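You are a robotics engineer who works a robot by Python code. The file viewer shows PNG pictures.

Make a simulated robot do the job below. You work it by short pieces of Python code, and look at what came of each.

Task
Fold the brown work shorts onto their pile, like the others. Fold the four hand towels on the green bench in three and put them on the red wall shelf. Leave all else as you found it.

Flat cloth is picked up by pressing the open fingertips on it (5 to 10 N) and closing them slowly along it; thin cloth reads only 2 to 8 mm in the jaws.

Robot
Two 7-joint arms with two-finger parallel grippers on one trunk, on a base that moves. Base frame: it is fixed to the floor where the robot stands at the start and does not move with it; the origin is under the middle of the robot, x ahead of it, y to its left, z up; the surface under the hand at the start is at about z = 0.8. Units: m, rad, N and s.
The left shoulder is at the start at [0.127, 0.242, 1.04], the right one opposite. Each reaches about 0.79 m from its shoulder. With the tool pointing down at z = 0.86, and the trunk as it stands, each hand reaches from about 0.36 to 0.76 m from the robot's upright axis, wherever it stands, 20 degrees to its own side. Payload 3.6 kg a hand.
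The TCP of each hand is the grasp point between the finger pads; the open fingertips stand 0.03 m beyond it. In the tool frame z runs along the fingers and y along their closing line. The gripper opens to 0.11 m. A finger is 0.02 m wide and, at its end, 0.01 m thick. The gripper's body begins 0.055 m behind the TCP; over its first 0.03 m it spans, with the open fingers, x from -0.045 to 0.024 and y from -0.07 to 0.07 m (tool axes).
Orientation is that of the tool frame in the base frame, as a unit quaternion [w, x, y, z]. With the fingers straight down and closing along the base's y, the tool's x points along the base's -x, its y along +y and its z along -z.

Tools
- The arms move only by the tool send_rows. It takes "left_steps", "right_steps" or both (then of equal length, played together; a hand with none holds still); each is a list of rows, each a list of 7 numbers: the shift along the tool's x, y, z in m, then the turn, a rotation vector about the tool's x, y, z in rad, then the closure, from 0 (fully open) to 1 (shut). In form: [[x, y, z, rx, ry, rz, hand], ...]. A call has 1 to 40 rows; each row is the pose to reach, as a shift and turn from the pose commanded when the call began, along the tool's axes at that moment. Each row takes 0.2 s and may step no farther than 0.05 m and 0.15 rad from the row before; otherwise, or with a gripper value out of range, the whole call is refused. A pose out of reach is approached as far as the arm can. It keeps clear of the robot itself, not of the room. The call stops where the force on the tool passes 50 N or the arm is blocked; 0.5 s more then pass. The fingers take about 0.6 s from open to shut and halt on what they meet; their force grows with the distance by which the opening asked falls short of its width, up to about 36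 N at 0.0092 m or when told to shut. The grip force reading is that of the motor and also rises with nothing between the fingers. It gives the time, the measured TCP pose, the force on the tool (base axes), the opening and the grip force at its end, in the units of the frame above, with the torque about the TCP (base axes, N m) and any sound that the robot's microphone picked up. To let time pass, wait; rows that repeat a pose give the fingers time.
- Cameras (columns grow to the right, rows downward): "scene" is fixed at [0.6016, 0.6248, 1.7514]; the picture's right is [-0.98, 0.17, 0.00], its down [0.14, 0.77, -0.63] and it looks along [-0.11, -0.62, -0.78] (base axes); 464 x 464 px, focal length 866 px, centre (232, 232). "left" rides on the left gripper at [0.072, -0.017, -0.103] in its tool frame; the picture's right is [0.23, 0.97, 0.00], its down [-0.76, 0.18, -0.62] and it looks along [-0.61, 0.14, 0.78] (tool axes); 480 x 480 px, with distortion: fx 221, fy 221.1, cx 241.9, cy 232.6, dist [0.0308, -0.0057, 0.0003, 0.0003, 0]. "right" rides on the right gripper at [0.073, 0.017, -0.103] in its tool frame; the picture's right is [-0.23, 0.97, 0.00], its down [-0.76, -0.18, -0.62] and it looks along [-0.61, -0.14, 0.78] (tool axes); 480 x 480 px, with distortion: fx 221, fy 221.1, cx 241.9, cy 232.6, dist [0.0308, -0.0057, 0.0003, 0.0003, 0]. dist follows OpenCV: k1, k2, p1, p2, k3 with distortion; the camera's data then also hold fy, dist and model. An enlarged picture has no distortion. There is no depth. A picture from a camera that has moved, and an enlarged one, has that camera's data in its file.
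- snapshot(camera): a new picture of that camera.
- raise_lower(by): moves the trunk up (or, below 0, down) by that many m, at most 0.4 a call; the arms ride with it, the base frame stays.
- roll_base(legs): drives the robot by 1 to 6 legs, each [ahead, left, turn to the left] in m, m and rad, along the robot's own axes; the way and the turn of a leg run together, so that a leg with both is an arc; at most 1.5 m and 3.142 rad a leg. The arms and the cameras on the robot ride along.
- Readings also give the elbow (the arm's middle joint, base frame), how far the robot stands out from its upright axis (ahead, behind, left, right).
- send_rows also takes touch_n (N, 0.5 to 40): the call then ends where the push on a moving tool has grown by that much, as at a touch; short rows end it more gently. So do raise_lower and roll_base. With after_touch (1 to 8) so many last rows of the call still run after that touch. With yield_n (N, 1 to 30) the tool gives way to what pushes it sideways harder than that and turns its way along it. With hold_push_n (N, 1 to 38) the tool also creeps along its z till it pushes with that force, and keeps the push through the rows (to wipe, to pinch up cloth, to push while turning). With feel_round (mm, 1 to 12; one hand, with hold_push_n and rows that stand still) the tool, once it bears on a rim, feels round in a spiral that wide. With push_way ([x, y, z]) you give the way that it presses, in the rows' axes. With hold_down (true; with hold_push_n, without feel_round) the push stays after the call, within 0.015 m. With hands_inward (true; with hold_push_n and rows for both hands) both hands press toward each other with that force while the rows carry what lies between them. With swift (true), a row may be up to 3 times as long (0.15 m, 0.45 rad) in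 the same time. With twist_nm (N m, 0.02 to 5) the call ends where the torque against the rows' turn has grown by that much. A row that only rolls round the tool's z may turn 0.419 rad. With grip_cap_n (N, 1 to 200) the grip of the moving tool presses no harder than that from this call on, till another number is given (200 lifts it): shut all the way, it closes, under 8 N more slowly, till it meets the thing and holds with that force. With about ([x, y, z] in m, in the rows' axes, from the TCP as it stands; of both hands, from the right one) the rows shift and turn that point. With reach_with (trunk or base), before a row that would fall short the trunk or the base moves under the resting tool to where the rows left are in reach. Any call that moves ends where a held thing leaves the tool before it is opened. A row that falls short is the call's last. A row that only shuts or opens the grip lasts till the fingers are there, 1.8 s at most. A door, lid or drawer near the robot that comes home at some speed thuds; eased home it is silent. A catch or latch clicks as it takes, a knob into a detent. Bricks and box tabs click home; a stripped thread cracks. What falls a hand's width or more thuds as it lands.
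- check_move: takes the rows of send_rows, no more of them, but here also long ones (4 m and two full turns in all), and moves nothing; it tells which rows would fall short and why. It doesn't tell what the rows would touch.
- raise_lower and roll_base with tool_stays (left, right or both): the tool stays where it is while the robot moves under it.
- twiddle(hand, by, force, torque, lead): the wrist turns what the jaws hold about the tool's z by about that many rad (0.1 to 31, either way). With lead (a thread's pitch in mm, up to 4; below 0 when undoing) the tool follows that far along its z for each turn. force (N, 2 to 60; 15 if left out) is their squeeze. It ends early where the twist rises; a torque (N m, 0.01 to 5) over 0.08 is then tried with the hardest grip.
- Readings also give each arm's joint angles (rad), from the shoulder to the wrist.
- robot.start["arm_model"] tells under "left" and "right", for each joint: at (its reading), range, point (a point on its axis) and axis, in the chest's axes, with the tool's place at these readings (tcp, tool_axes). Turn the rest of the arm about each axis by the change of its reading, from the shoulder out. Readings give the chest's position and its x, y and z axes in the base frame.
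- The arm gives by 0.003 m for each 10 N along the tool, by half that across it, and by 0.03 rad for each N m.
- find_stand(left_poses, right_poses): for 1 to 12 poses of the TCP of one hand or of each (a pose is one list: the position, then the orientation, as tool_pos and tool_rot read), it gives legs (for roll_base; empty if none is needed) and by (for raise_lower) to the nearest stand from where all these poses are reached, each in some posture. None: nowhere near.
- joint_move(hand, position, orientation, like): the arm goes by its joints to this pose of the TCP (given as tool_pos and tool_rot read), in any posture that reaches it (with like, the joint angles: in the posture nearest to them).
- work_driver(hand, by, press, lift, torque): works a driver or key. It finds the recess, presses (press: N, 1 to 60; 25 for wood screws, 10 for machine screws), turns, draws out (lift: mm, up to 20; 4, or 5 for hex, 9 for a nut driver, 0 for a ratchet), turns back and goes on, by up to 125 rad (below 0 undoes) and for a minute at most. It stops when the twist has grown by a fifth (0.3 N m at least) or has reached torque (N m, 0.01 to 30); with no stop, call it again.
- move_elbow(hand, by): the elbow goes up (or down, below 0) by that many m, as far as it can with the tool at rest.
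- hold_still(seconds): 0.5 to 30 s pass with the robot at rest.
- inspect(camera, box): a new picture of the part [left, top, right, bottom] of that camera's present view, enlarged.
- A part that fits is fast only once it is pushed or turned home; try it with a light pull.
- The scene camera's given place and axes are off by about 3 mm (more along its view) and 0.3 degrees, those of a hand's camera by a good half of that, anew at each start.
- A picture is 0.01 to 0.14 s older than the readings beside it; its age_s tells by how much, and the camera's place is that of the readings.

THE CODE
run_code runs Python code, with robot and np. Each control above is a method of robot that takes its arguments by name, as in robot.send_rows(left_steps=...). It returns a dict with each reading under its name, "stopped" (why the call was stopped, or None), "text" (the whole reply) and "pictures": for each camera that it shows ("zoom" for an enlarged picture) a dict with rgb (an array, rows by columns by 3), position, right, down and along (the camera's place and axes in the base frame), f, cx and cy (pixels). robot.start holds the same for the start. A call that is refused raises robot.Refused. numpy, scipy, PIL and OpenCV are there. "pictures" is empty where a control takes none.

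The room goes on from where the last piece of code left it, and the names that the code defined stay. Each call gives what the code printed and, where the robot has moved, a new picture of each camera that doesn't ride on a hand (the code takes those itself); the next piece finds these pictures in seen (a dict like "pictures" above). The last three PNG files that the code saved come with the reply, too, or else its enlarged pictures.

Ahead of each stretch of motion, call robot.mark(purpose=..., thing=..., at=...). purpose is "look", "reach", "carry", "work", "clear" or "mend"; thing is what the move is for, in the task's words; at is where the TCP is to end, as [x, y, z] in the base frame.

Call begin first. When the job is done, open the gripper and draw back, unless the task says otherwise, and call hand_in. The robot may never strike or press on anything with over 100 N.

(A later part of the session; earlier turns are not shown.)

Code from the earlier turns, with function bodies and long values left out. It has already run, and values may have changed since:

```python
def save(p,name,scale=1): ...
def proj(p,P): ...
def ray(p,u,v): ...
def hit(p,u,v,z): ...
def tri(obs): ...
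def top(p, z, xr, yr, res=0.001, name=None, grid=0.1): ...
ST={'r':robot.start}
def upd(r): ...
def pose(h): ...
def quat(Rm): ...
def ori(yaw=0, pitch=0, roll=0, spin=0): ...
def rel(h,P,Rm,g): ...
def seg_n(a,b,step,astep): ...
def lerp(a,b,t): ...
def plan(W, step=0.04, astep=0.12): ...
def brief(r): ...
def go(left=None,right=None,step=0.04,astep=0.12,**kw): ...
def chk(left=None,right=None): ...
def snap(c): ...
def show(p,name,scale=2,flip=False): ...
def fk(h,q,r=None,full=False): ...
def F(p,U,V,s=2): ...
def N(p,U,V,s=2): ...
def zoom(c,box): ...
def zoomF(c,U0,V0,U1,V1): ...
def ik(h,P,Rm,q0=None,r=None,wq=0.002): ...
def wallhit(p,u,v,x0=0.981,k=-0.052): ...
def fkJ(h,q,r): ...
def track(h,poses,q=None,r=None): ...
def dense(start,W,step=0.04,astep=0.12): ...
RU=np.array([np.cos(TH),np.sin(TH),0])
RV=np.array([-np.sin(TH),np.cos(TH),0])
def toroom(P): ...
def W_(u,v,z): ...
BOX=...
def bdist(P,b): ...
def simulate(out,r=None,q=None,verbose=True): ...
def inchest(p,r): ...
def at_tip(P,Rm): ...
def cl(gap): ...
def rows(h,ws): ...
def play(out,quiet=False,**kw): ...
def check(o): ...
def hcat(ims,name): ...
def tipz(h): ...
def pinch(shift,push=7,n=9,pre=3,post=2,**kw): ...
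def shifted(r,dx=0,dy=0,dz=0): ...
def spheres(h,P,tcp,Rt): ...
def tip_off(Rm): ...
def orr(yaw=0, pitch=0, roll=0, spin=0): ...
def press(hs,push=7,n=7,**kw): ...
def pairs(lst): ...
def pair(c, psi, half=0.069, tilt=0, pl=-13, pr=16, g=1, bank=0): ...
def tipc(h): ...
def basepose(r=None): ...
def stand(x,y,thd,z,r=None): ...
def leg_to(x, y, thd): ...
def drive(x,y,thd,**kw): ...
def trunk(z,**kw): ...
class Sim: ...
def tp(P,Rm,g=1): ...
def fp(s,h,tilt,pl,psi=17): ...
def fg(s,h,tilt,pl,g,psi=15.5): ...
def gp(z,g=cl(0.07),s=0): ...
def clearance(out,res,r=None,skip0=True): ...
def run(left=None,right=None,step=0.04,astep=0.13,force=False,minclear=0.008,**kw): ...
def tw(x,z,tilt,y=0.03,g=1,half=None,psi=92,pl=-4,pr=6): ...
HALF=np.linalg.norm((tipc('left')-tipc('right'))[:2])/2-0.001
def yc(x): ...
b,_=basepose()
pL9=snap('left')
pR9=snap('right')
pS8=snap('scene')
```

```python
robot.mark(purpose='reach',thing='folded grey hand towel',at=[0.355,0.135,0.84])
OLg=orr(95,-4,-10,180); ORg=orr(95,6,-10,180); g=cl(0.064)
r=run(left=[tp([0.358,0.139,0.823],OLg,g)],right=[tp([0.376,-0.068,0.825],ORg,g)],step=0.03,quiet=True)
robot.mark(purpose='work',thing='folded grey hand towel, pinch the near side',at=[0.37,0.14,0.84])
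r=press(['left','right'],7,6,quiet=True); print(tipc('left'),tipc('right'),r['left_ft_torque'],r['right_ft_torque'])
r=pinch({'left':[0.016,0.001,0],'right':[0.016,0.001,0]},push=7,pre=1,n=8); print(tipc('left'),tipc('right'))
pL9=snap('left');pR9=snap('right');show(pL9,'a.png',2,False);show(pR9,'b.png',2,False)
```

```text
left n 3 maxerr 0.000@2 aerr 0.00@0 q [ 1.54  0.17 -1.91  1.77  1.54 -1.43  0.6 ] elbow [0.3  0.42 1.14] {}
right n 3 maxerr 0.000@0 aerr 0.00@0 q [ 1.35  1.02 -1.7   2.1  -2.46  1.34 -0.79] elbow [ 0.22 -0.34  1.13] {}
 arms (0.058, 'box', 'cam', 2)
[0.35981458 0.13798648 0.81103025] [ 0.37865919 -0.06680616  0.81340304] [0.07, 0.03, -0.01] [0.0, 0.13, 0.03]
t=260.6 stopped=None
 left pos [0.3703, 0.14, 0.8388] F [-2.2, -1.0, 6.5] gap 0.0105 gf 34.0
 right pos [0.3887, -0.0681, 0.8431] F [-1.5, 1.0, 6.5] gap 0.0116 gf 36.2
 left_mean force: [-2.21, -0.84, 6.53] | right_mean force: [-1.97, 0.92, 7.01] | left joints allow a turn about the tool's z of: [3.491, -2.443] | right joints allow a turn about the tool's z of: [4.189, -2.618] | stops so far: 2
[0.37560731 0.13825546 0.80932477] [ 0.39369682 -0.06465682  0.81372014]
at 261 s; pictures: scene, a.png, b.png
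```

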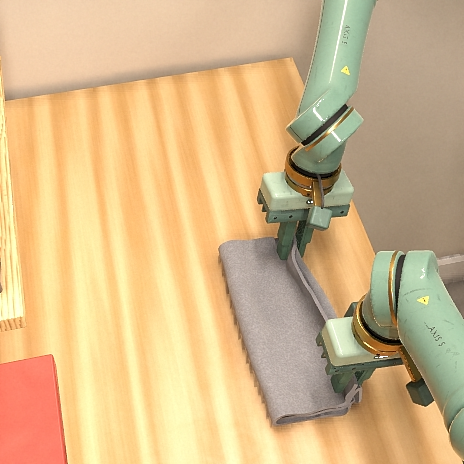

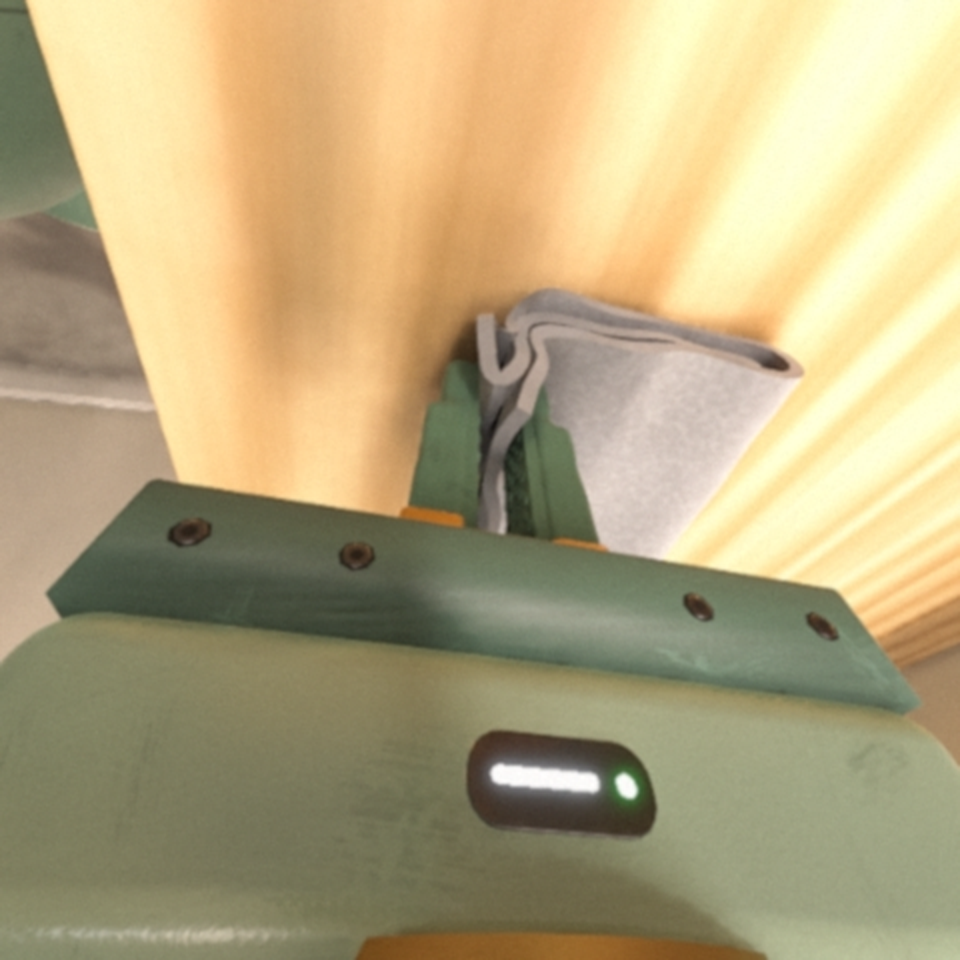

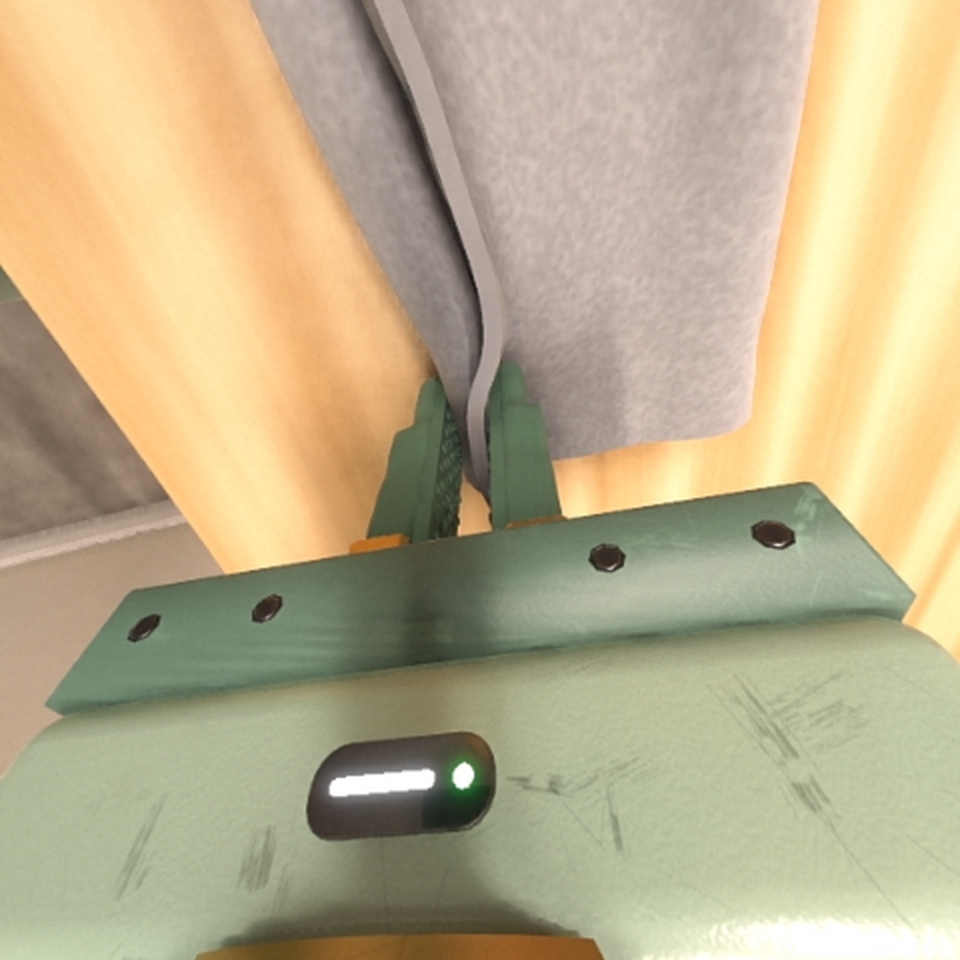

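```python
pl_=snap('left');pr_=snap('right');ps_=snap('scene')
show(pl_,'l.png');show(pr_,'r.png');show(ps_,'s.png')
print(tipc('left'),tipc('right'),basepose())
print(ST['r']['text'])
```

```text
[0.37560731 0.13825546 0.80932477] [ 0.39369682 -0.06465682  0.81372014] (array([-0.05991385,  0.13432919,  0.0630426 ]), np.float64(1.2009))
t: 260.6
left_tool_pos: [0.3703, 0.14, 0.8388]
left_tool_rot: [0.085, 0.677, 0.73, 0.039]
left_force: [-2.2, -1.0, 6.5]
left_mean force: [-2.21, -0.84, 6.53]
left_ft_torque: [0.02, 0.07, -0.02]
left_finger_gap: 0.0105
left_grasp_force: 34.0
left_joint angles: [1.506, 0.154, -1.908, 1.677, 1.525, -1.391, 0.506]
left_elbow: [0.3001, 0.42, 1.1268]
right_tool_pos: [0.3887, -0.0681, 0.8431]
right_tool_rot: [0.023, 0.67, 0.735, 0.099]
right_force: [-1.5, 1.0, 6.5]
right_mean force: [-1.97, 0.92, 7.01]
right_ft_torque: [0.11, -0.01, 0.05]
right_finger_gap: 0.0116
right_grasp_force: 36.2
right_joint angles: [1.354, 0.969, -1.721, 2.012, -2.438, 1.295, -0.798]
right_elbow: [0.2291, -0.331, 1.125]
left joints allow a turn about the tool's z of: [3.491, -2.443]
right joints allow a turn about the tool's z of: [4.189, -2.618]
trunk travel left (down, up): [-0.314, 0.449]
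robot x, y, heading: [-0.0592, 0.1326, 0.064]
stands out: [0.48, 0.29, 0.32, 0.55]
chest position: [-0.0081, 0.1376, 1.2009]
chest axes: [[0.9889, 0.0624, -0.1345], [-0.063, 0.998, -0.0003], [0.1342, 0.0087, 0.9909]]
stops so far: 2
at 261 s; pictures: l.png, r.png, s.png
```

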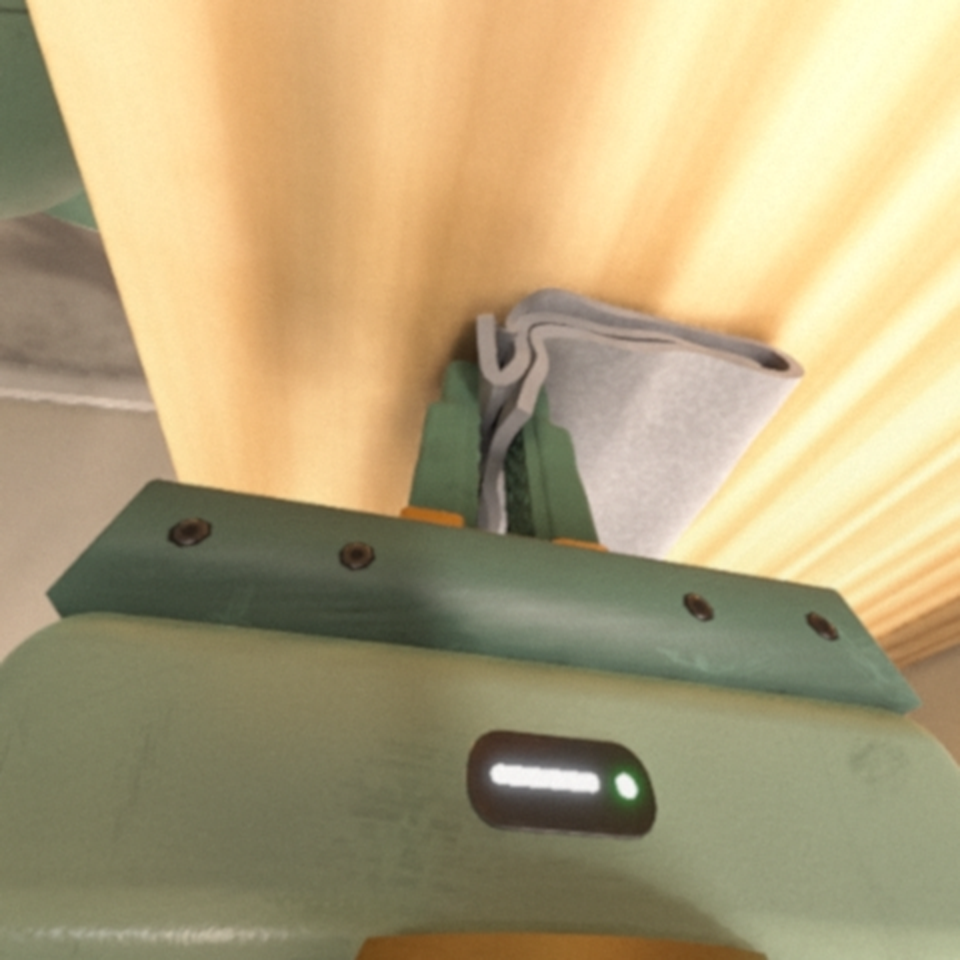

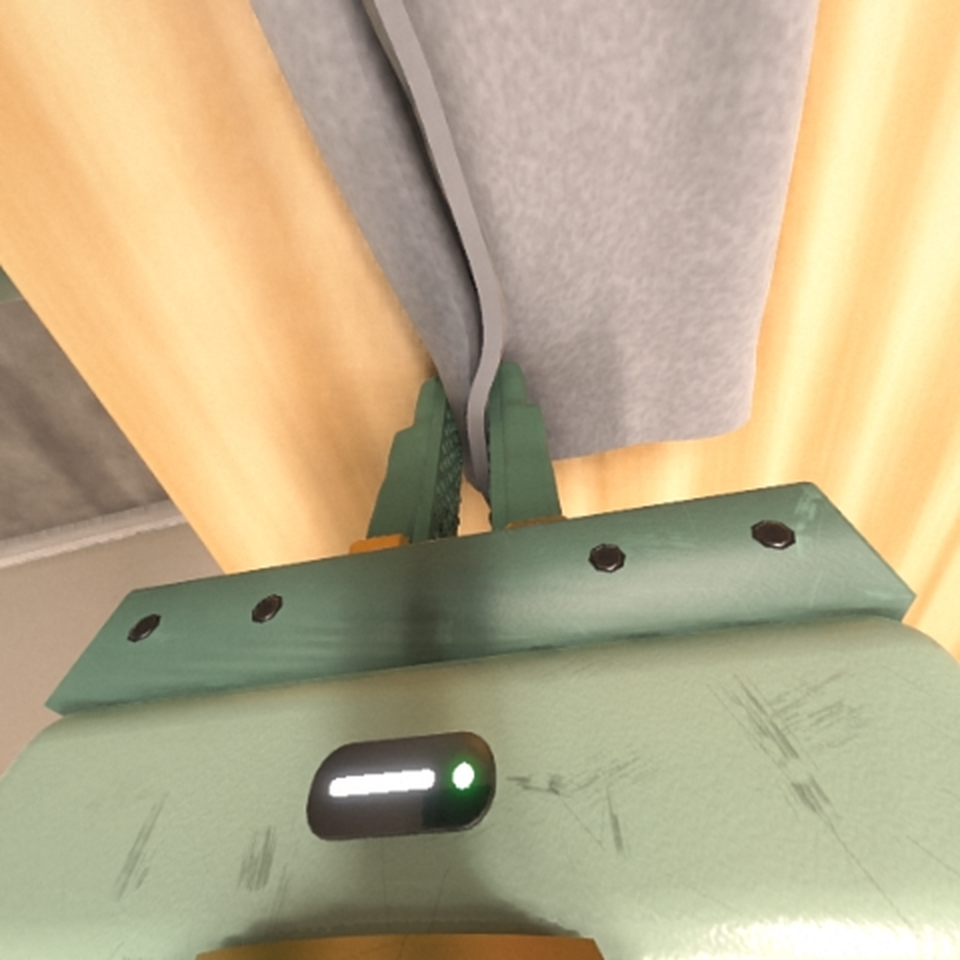

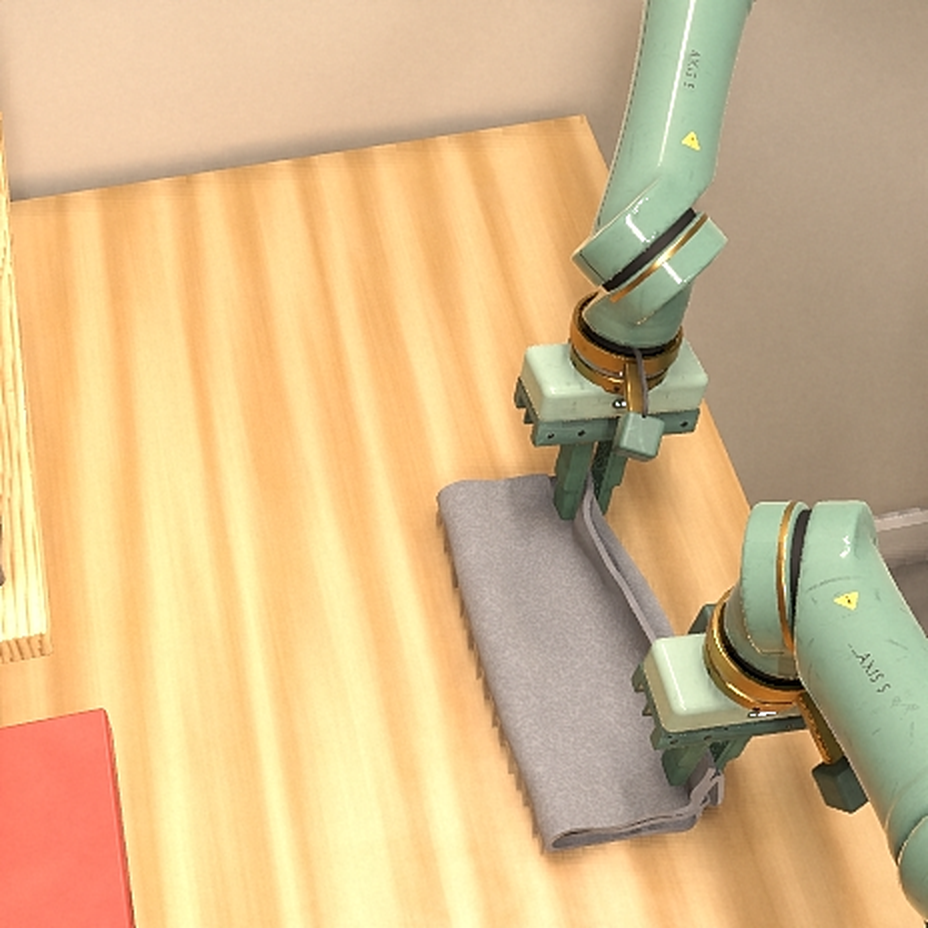

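```python
HALF=np.linalg.norm((tipc('left')-tipc('right'))[:2])/2-0.001
print(HALF)
def sw(u,v,z,tilt,g=1,half=None,psi=93,pl=-4,pr=6):
    P=W_(u,v,z); return pair(P,psi,half or HALF,tilt,pl=pl,pr=pr,g=g)
S=Sim()
lift=[tw(0.41,0.86,-14,y=0.04,psi=95),tw(0.45,0.94,-25,y=0.06,psi=94),tw(0.48,1.06,-50,y=0.15,psi=93.5)]
S.go(**pairs(lift))
S.stand(z=1.46)
S.stand(0.0,0.385,3)
S.go(**pairs([sw(0.70,0.385,1.31,-60),sw(0.88,0.385,1.29,-62),sw(0.86,0.385,1.25,-58),sw(0.80,0.385,1.21,-50),sw(0.755,0.385,1.19,-42),sw(0.70,0.385,1.22,-42)]))
```

```text
0.10085850935154016
left n 9 maxerr 0.000@5 aerr 0.00@8 q [ 1.96  0.55 -1.84  2.17  1.27 -1.62  0.67] elbow [0.26 0.53 1.26] {}
right n 9 maxerr 0.000@8 aerr 0.00@8 q [ 1.95  0.7  -1.84  2.23 -2.83  1.53 -0.34] elbow [ 0.29 -0.27  1.25] {}
 arms (0.052, 'box', 'cam', 1)
stand [-0.06  0.13  3.61  1.46] err 0.000 {'left': [0.45, 0.25, 1.34], 'right': [0.46, 0.04, 1.34]}
left n 1 maxerr 0.000@0 aerr 0.00@0 q [ 1.83  0.51 -1.87  1.98  1.22 -1.46  0.51] elbow [0.22 0.52 1.52] {}
right n 1 maxerr 0.000@0 aerr 0.00@0 q [ 1.81  0.66 -1.85  2.04 -2.75  1.38 -0.38] elbow [ 0.24 -0.26  1.51] {}
 arms (0.052, 'box', 'cam', 0)
stand [0.   0.38 3.   1.46] err 0.000 {'left': [0.51, 0.5, 1.34], 'right': [0.52, 0.29, 1.34]}
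left n 1 maxerr 0.000@0 aerr 0.00@0 q [ 1.83  0.51 -1.87  1.98  1.22 -1.46  0.51] elbow [0.28 0.77 1.52] {}
right n 1 maxerr 0.000@0 aerr 0.00@0 q [ 1.81  0.66 -1.85  2.04 -2.75  1.38 -0.38] elbow [ 0.3  -0.01  1.51] {}
 arms (0.052, 'box', 'cam', 0)
left n 17 maxerr 0.055@8 aerr 0.05@8 q [ 1.71  0.25 -2.11  1.17  1.39 -0.83 -0.11] elbow [0.31 0.7  1.49] {'cab': (0.006, 'wrist', 6)}
right n 17 maxerr 0.055@8 aerr 0.05@8 q [ 1.7   0.27 -2.09  1.18 -2.17  0.79 -0.56] elbow [0.34 0.1  1.48] {'wood': (0.009, 'box', 11), 'cab': (0.006, 'wrist', 6)}
 arms (0.052, 'box', 'cam', 0)
at 261 s; pictures: none, as the robot has not moved
```

```python
robot.mark(purpose='carry',thing='grey hand towel (folded in three) to the red wall shelf',at=[0.72,0.42,1.21])
r=run(**pairs(lift),step=0.03)
pl_=snap('left');pr_=snap('right');ps_=snap('scene')
show(pl_,'l.png');show(pr_,'r.png');show(ps_,'s.png')
```

```text
left n 10 maxerr 0.000@5 aerr 0.00@9 q [ 1.96  0.55 -1.84  2.17  1.27 -1.63  0.67] elbow [0.26 0.53 1.26] {}
right n 10 maxerr 0.000@9 aerr 0.00@9 q [ 2.08  0.67 -1.98  2.23 -2.77  1.43 -0.22] elbow [ 0.28 -0.26  1.28] {}
 arms (0.052, 'box', 'cam', 1)
t=263.8 stopped=None
 left pos [0.4503, 0.2525, 1.0778] F [-0.1, -1.1, 0.7] gap 0.0099 gf 33.2
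 right pos [0.4657, 0.0441, 1.0751] F [-0.1, -0.6, -0.2] gap 0.0105 gf 33.2
 left joints allow a turn about the tool's z of: [4.014, -2.443] | right joints allow a turn about the tool's z of: [3.316, -3.491] | stops so far: 2
at 266 s; pictures: scene, l.png, r.png, s.png
```

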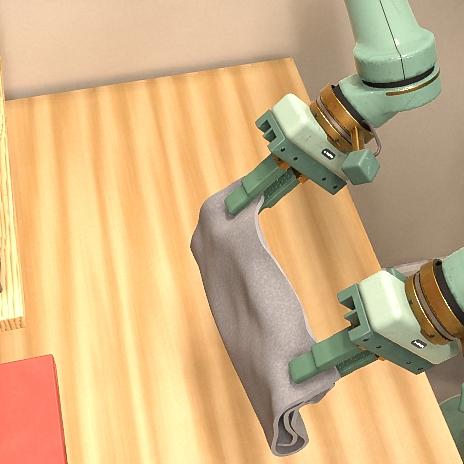

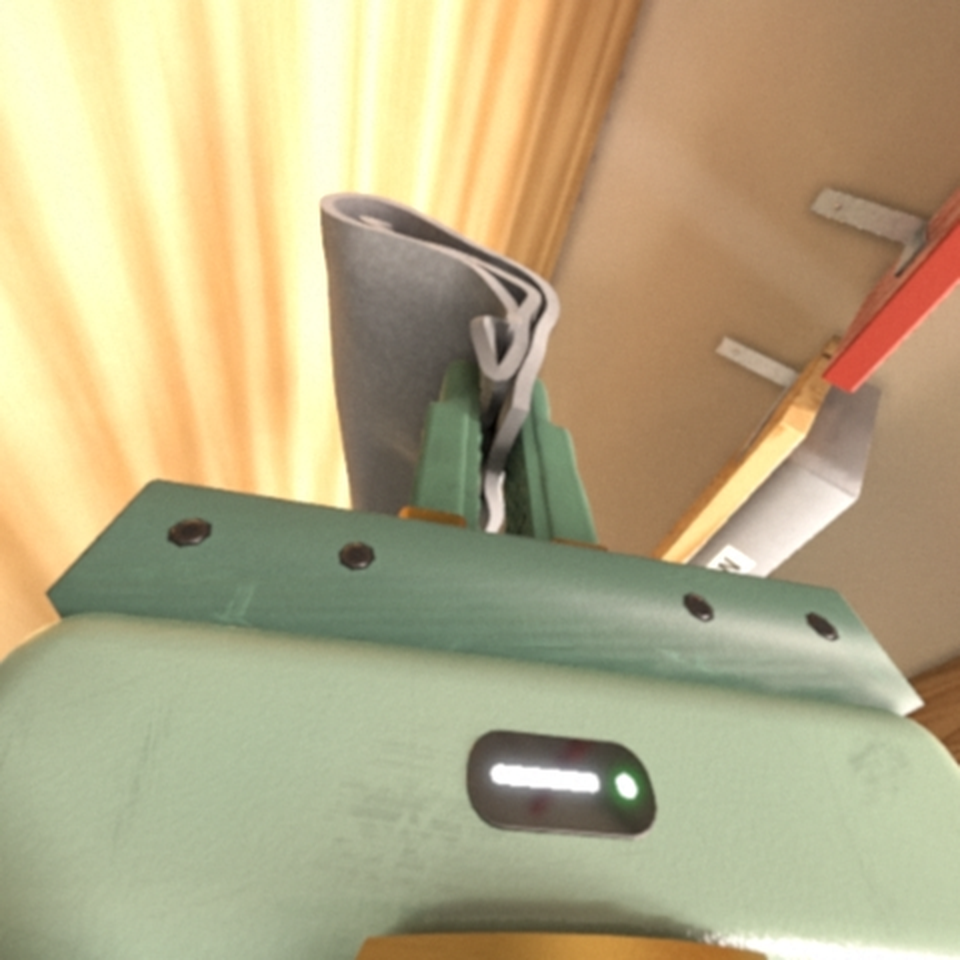

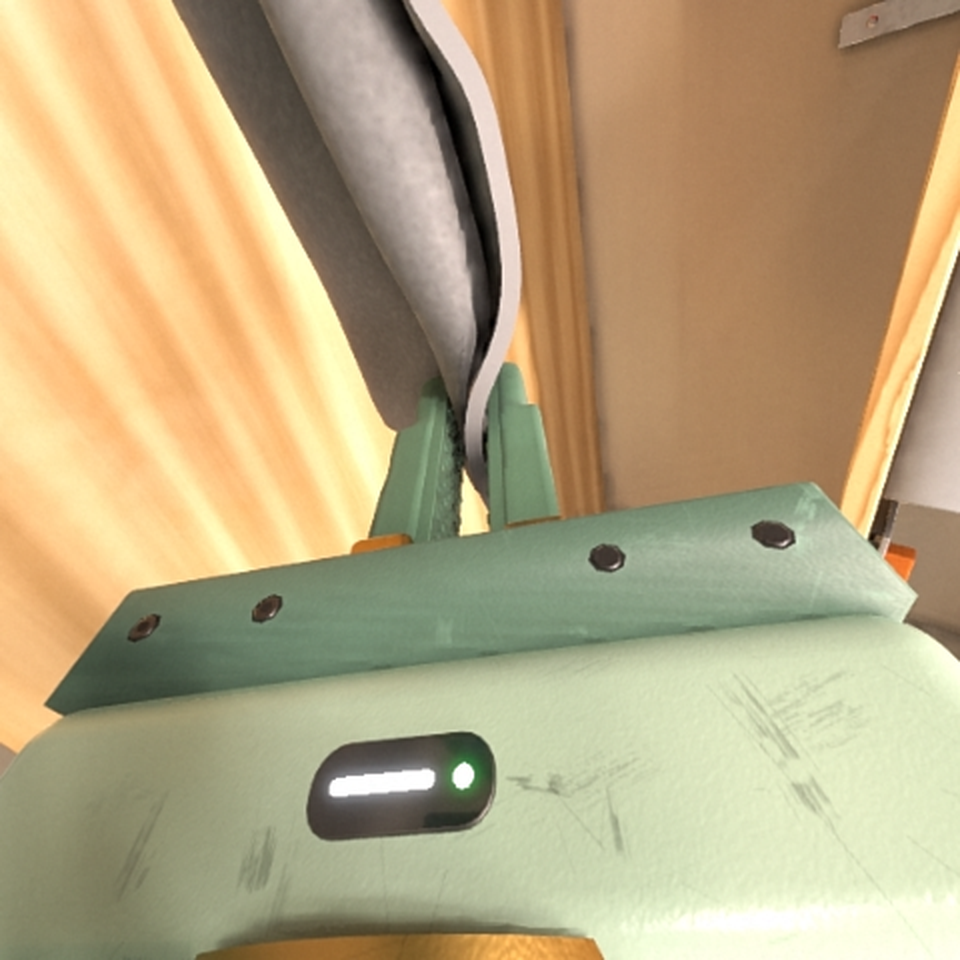

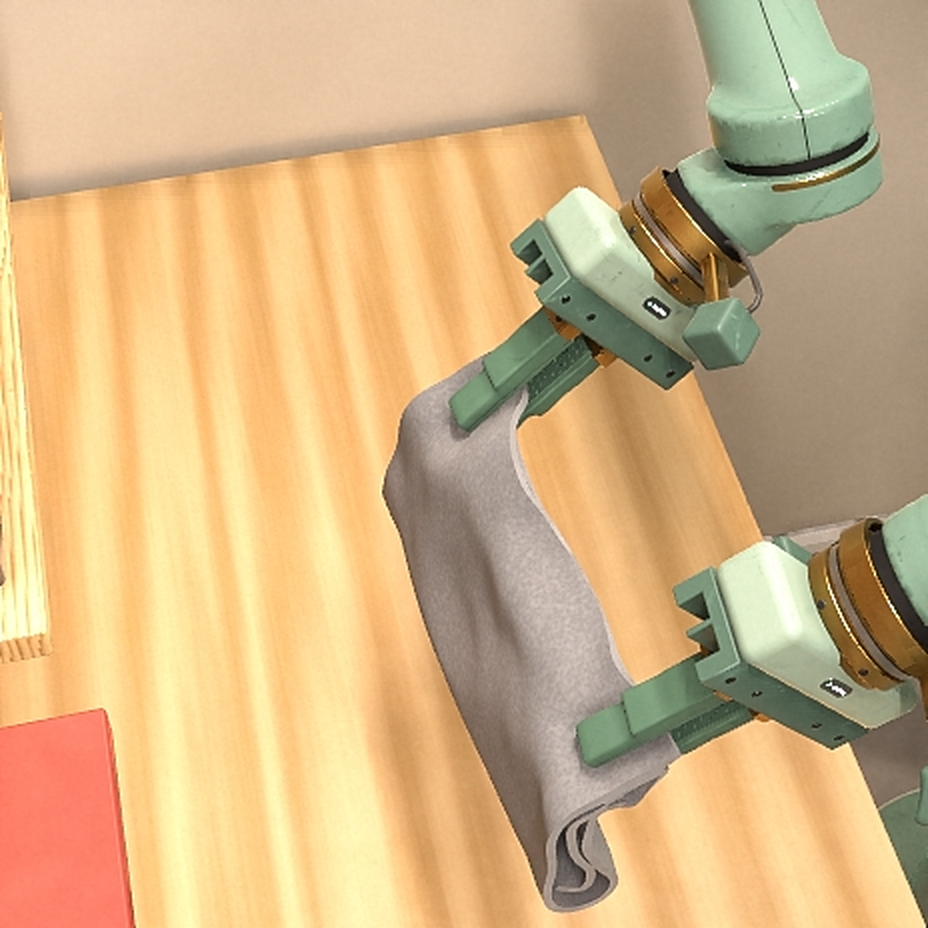

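```python
S=Sim(); S.stand(z=1.43); S.stand(0.045,0.40,3)
trunk(1.43); drive(0.045,0.40,3)
pl_=snap('left');pr_=snap('right');ps_=snap('scene')
show(pl_,'l.png');show(pr_,'r.png');show(ps_,'s.png')
print(toroom(tipc('left')),toroom(tipc('right')))
```

```text
stand [-0.06  0.13  3.61  1.43] err 0.000 {'left': [0.45, 0.25, 1.31], 'right': [0.46, 0.04, 1.31]}
left n 1 maxerr 0.000@0 aerr 0.00@0 q [ 1.83  0.52 -1.85  2.    1.23 -1.49  0.53] elbow [0.22 0.53 1.49] {}
right n 1 maxerr 0.000@0 aerr 0.00@0 q [ 1.75  0.68 -1.78  2.05 -2.78  1.43 -0.43] elbow [ 0.25 -0.26  1.47] {}
 arms (0.053, 'box', 'cam', 0)
stand [0.04 0.4  3.   1.43] err 0.000 {'left': [0.55, 0.51, 1.31], 'right': [0.57, 0.3, 1.31]}
left n 1 maxerr 0.000@0 aerr 0.00@0 q [ 1.83  0.52 -1.85  2.    1.23 -1.49  0.53] elbow [0.33 0.79 1.49] {}
right n 1 maxerr 0.000@0 aerr 0.00@0 q [ 1.75  0.68 -1.78  2.05 -2.78  1.43 -0.43] elbow [0.35 0.   1.47] {}
 arms (0.053, 'box', 'cam', 0)
chest [-0.0487, 0.1351, 1.429] stopped None []
base [0.038 0.378] 2.5 z 1.4293 stopped stopped in leg 1: the robot was blocked (the scanner: something stands in the base's way); the commanded pose is now the measured one ["stopped in leg 1: the robot was blocked (the scanner: something stands in the base's way); the commanded pose is now the measured one"]
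[0.59244937 0.45562475 1.28870334] [0.59299332 0.25147347 1.28617374]
at 279 s; pictures: scene, l.png, r.png, s.png
```

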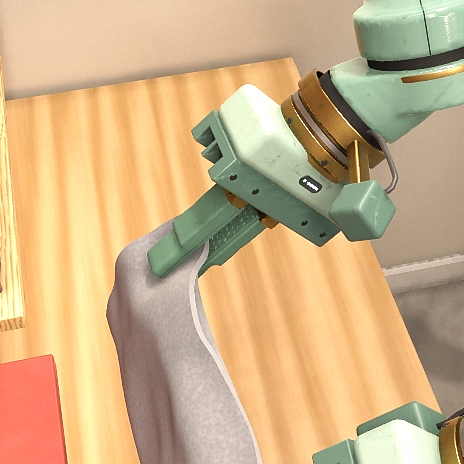

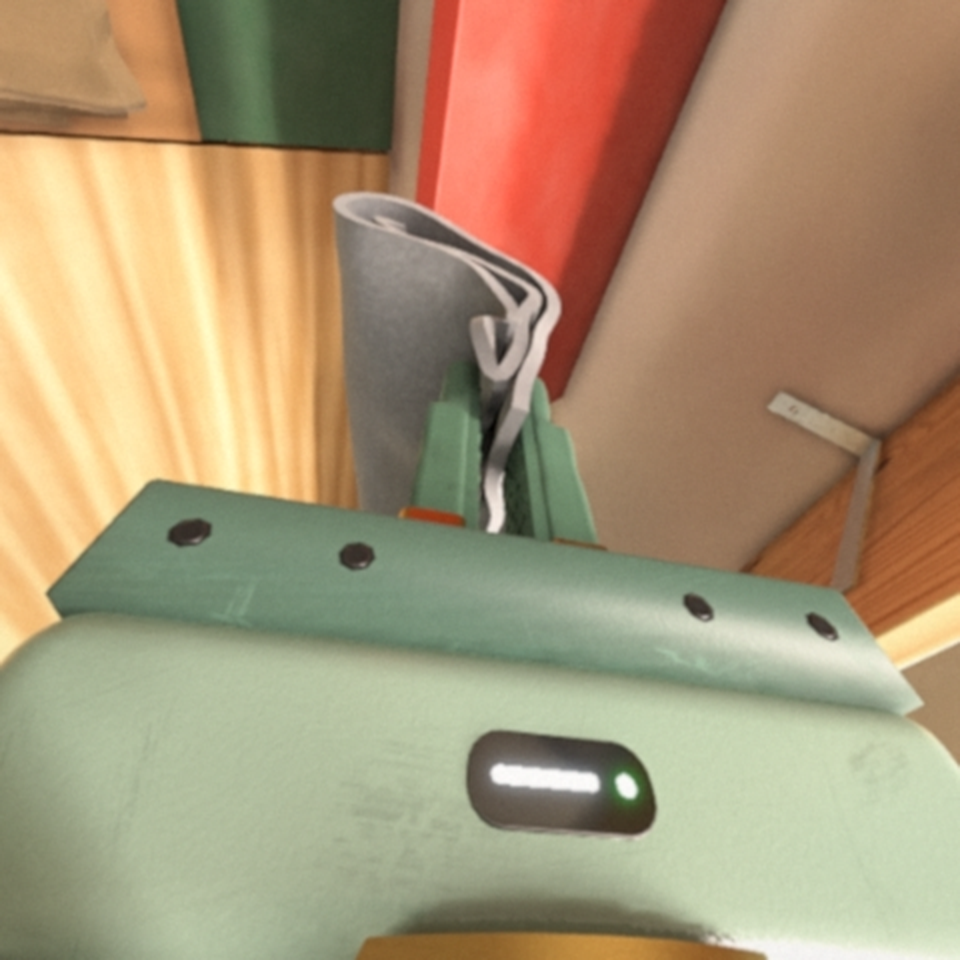

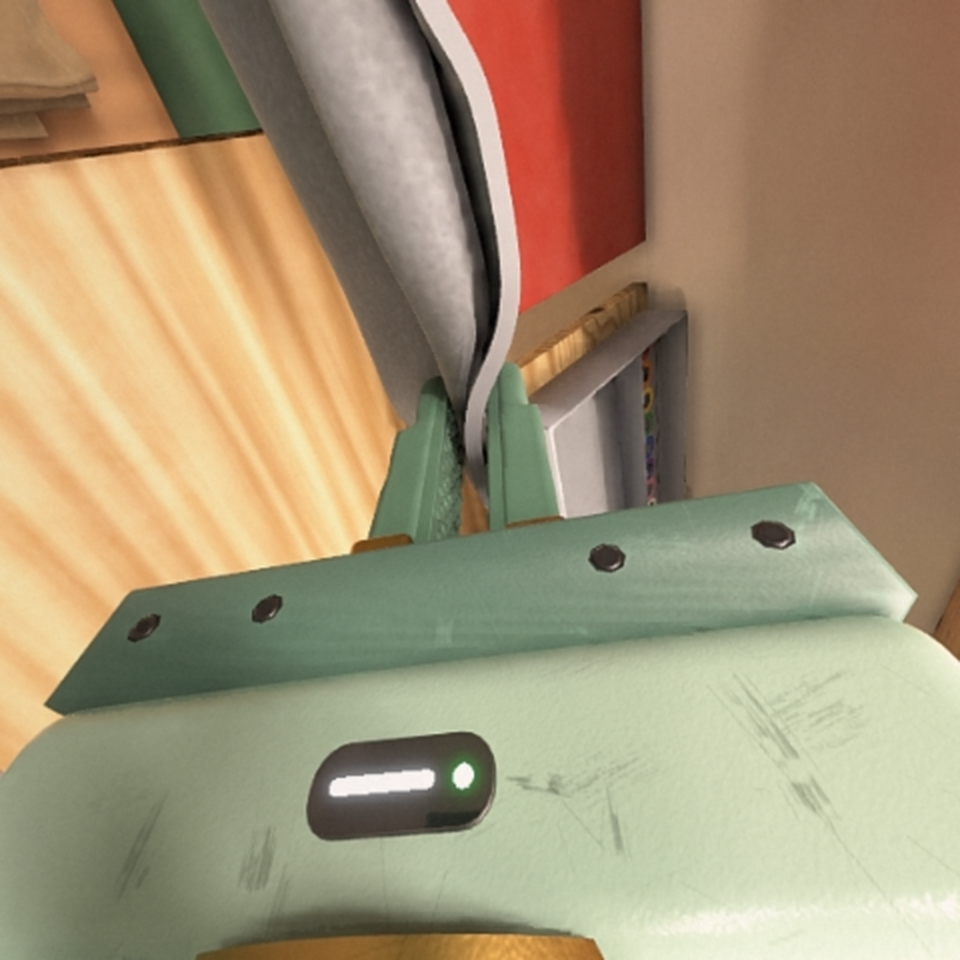

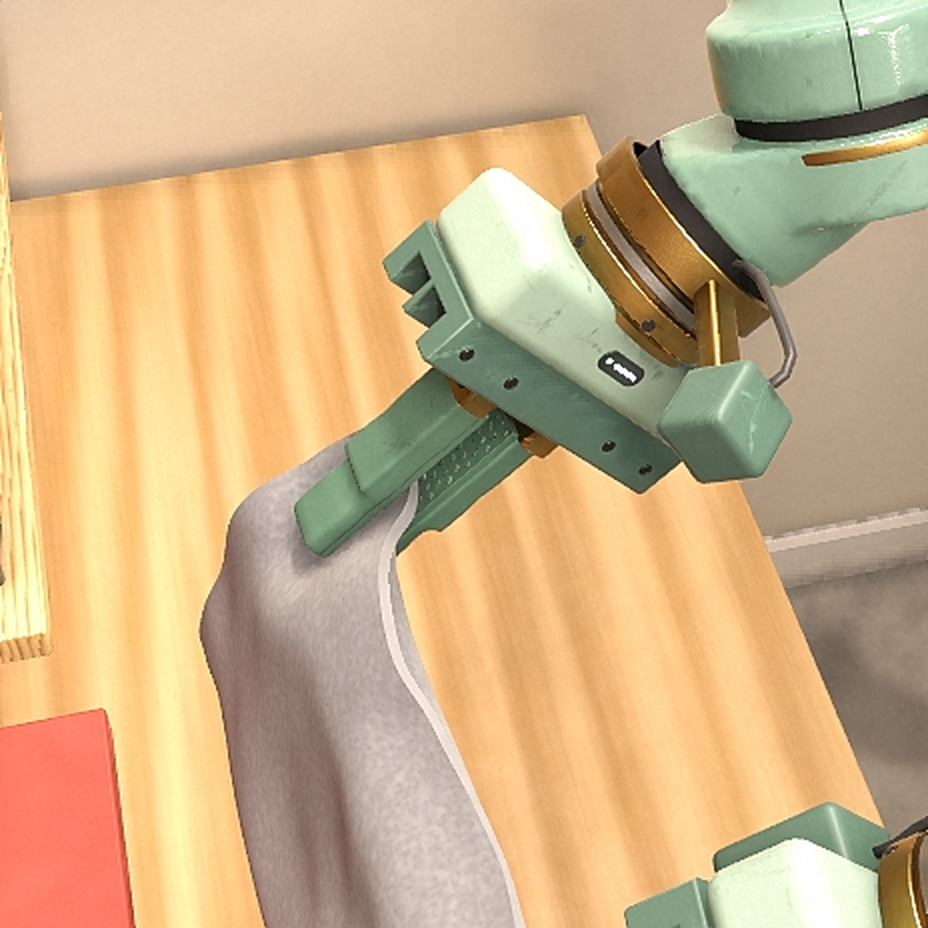

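```python
a=top(pl_,1.163,(0.6,1.05),(0.1,0.8),0.001,None,0.05); b=top(pr_,1.163,(0.6,1.05),(0.1,0.8),0.001,None,0.05)
hcat([a,b],'m.png')
def onu(p,U,V,u):
    d=ray(*N(p,U,V)); t=(u-p['position']@RU)/(d@RU); return toroom(p['position']+t*d)
print('shelf back', toroom(hit(*N(pl_,726,0),1.163)),toroom(hit(*N(pl_,563,398),1.163)),toroom(hit(*N(pr_,645,240),1.163)),toroom(hit(*N(pr_,642,0),1.163)))
print('front',toroom(hit(*N(pl_,460,0),1.163)),toroom(hit(*N(pl_,436,200),1.163)))
print('upper wall line',onu(pl_,880,438,0.98),onu(pl_,960,375,0.98),onu(pl_,745,570,0.98))
zc=onu(pl_,880,438,0.98)[2]
print('upper front',toroom(hit(*N(pl_,960,590),zc)),toroom(hit(*N(pl_,893,632),zc)))
print(ST['r']['text'])
```

```text
shelf back [0.98146869 0.60376475 1.163     ] [0.98876881 0.22636695 1.163     ] [0.97428928 0.22219972 1.163     ] [0.98071665 0.39662855 1.163     ]
front [0.68946444 0.54962943 1.163     ] [0.6905651  0.47303025 1.163     ]
upper wall line [0.98       0.36820411 1.45695494] [0.98       0.43638744 1.46201866] [0.98       0.16513323 1.46285566]
upper front [0.69863946 0.42671062 1.45695494] [0.69558936 0.39575106 1.45695494]
t: 277.5
left_tool_pos: [0.5451, 0.4865, 1.3078]
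left_tool_rot: [0.316, 0.635, 0.644, 0.286]
left_force: [0.1, -1.1, 0.4]
left_ft_torque: [0.05, 0.21, 0.07]
left_finger_gap: 0.0099
left_grasp_force: 32.2
left_joint angles: [1.611, 0.557, -1.597, 2.021, 1.222, -1.688, 0.459]
left_elbow: [0.326, 0.7731, 1.435]
right_tool_pos: [0.5567, 0.2775, 1.3055]
right_tool_rot: [0.255, 0.611, 0.67, 0.336]
right_force: [0.3, 0.0, -0.5]
right_ft_torque: [-0.01, 0.24, 0.09]
right_finger_gap: 0.0105
right_grasp_force: 33.0
right_joint angles: [1.635, 0.695, -1.63, 2.066, -2.852, 1.531, -0.548]
right_elbow: [0.3391, -0.028, 1.44]
trunk travel left (down, up): [-0.543, 0.22]
robot x, y, heading: [0.0348, 0.3778, 0.041]
stands out: [0.55, 0.32, 0.44, 0.48]
chest position: [0.0433, 0.3784, 1.4293]
chest axes: [[0.9989, 0.0438, -0.0169], [-0.0438, 0.999, 0.0], [0.0169, 0.0007, 0.9999]]
stops so far: 3
stopped in leg 1: the robot was blocked (the scanner: something stands in the base's way); the commanded pose is now the measured one
at 279 s; pictures: m.png
```

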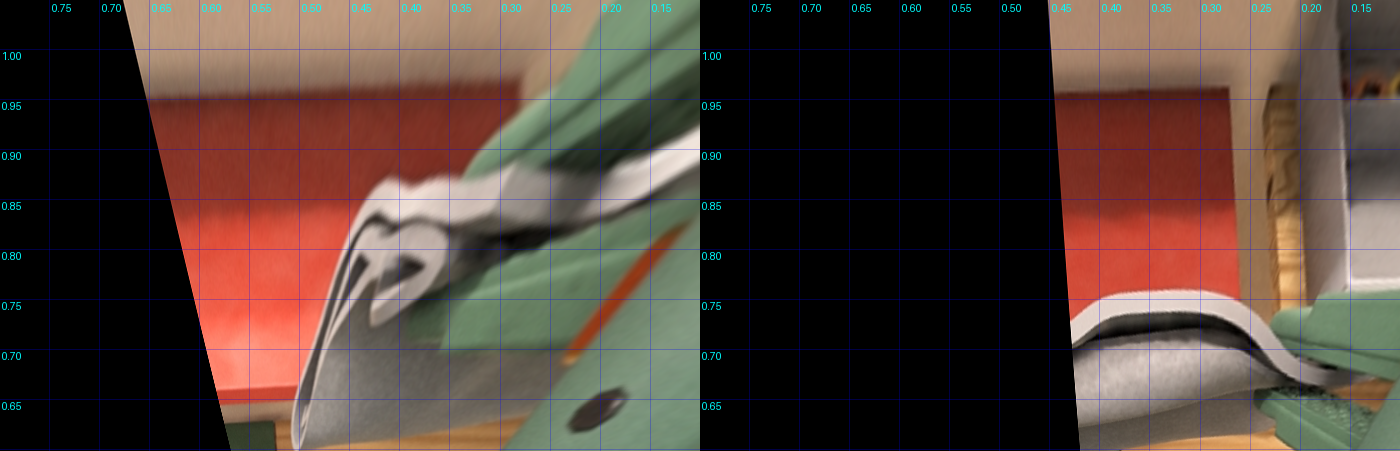

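```python
def onv(p,U,V,v):
    d=ray(*N(p,U,V)); t=(v-p['position']@RV)/(d@RV); return toroom(p['position']+t*d)
T=toroom(tipc('left'))
for vv in (0.485,0.495,0.505):
    print(vv,[np.round(onv(pl_,U,V,vv)-T,3).tolist() for U,V in((338,205),(556,300),(520,410),(480,322))])
print(toroom(pl_['position']))
BOX['cab']=([0.685,-0.5,1.452],[0.98,1.3,2.1])
S=Sim()
lay=[sw(0.66,0.385,1.305,-58),sw(0.80,0.39,1.305,-66),sw(0.875,0.39,1.30,-66),sw(0.875,0.39,1.275,-64),sw(0.85,0.39,1.235,-58),sw(0.80,0.39,1.20,-50),sw(0.765,0.39,1.188,-45)]
res=S.go(**pairs(lay),step=0.025)
print(np.round([s['err'] for s in res['left']],3))
```

```text
0.485 [[0.006, 0.029, -0.087], [0.025, 0.029, 0.001], [-0.036, 0.029, 0.033], [-0.013, 0.029, 0.001]]
0.495 [[-0.016, 0.039, -0.057], [-0.0, 0.039, 0.014], [-0.05, 0.039, 0.039], [-0.031, 0.039, 0.014]]
0.505 [[-0.038, 0.049, -0.028], [-0.025, 0.049, 0.027], [-0.063, 0.049, 0.046], [-0.049, 0.049, 0.026]]
[0.48450305 0.53747756 1.3569    ]
left n 21 maxerr 0.004@13 aerr 0.00@13 q [ 1.46  0.32 -1.63  1.08  1.15 -1.01 -0.27] elbow [0.35 0.7  1.39] {'red': (0.045, 'body', 18), 'cab': (0.009, 'wrist', 12)}
right n 21 maxerr 0.013@13 aerr 0.01@13 q [ 1.67  0.17 -2.1   1.01 -2.14  0.73 -0.58] elbow [0.39 0.12 1.44] {'wood': (0.016, 'box', 14), 'red': (0.043, 'body', 18), 'cab': (0.013, 'wrist', 11)}
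 arms (0.052, 'box', 'cam', 2)
[0.    0.    0.    0.    0.    0.    0.    0.    0.    0.    0.    0.
 0.    0.004 0.    0.    0.    0.    0.    0.    0.   ]
at 279 s; pictures: none, as the robot has not moved
```

```python
robot.mark(purpose='carry',thing='grey hand towel (folded in three) onto the red wall shelf',at=list(W_(0.75,0.395,1.21)))
lay=[sw(0.66,0.385,1.297,-60),sw(0.78,0.395,1.297,-69),sw(0.862,0.395,1.292,-70),sw(0.866,0.395,1.268,-67),sw(0.85,0.395,1.25,-63),sw(0.815,0.395,1.228,-57),sw(0.785,0.395,1.205,-50),sw(0.768,0.395,1.191,-46)]
r=run(**pairs(lay),step=0.022)
pl_=snap('left');pr_=snap('right');ps_=snap('scene')
show(pl_,'l.png');show(pr_,'r.png');show(ps_,'s.png')
print(toroom(tipc('left')),toroom(tipc('right')))
```

```text
left n 23 maxerr 0.000@15 aerr 0.00@15 q [ 1.49  0.33 -1.69  1.09  1.15 -0.97 -0.25] elbow [0.35 0.71 1.39] {'cab': (0.035, 'wrist', 13)}
right n 23 maxerr 0.002@15 aerr 0.00@15 q [ 1.79  0.06 -2.41  1.   -1.9   0.54 -0.41] elbow [0.38 0.15 1.47] {'wood': (0.024, 'box', 17), 'red': (0.048, 'body', 22), 'cab': (0.035, 'wrist', 13)}
 arms (0.052, 'box', 'cam', 3)
t=282.7 stopped=None
 left pos [0.8118, 0.5401, 1.2795] F [0.2, -2.3, 0.2] gap 0.0099 gf 32.3
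 right pos [0.8208, 0.3331, 1.2839] F [0.6, -0.1, -0.3] gap 0.0105 gf 32.3
 right hand out of reach, approached as far as the arm can: row 16 (row 16: the arm is stretched; short by 0.004 m and 0.017 rad) | left joints allow a turn about the tool's z of: [2.967, -4.712] | right joints allow a turn about the tool's z of: [4.014, -2.269] | stops so far: 3
[0.86606484 0.4956653  1.26777278] [0.86447961 0.29355204 1.27262809]
at 284 s; pictures: scene, l.png, r.png, s.png
```

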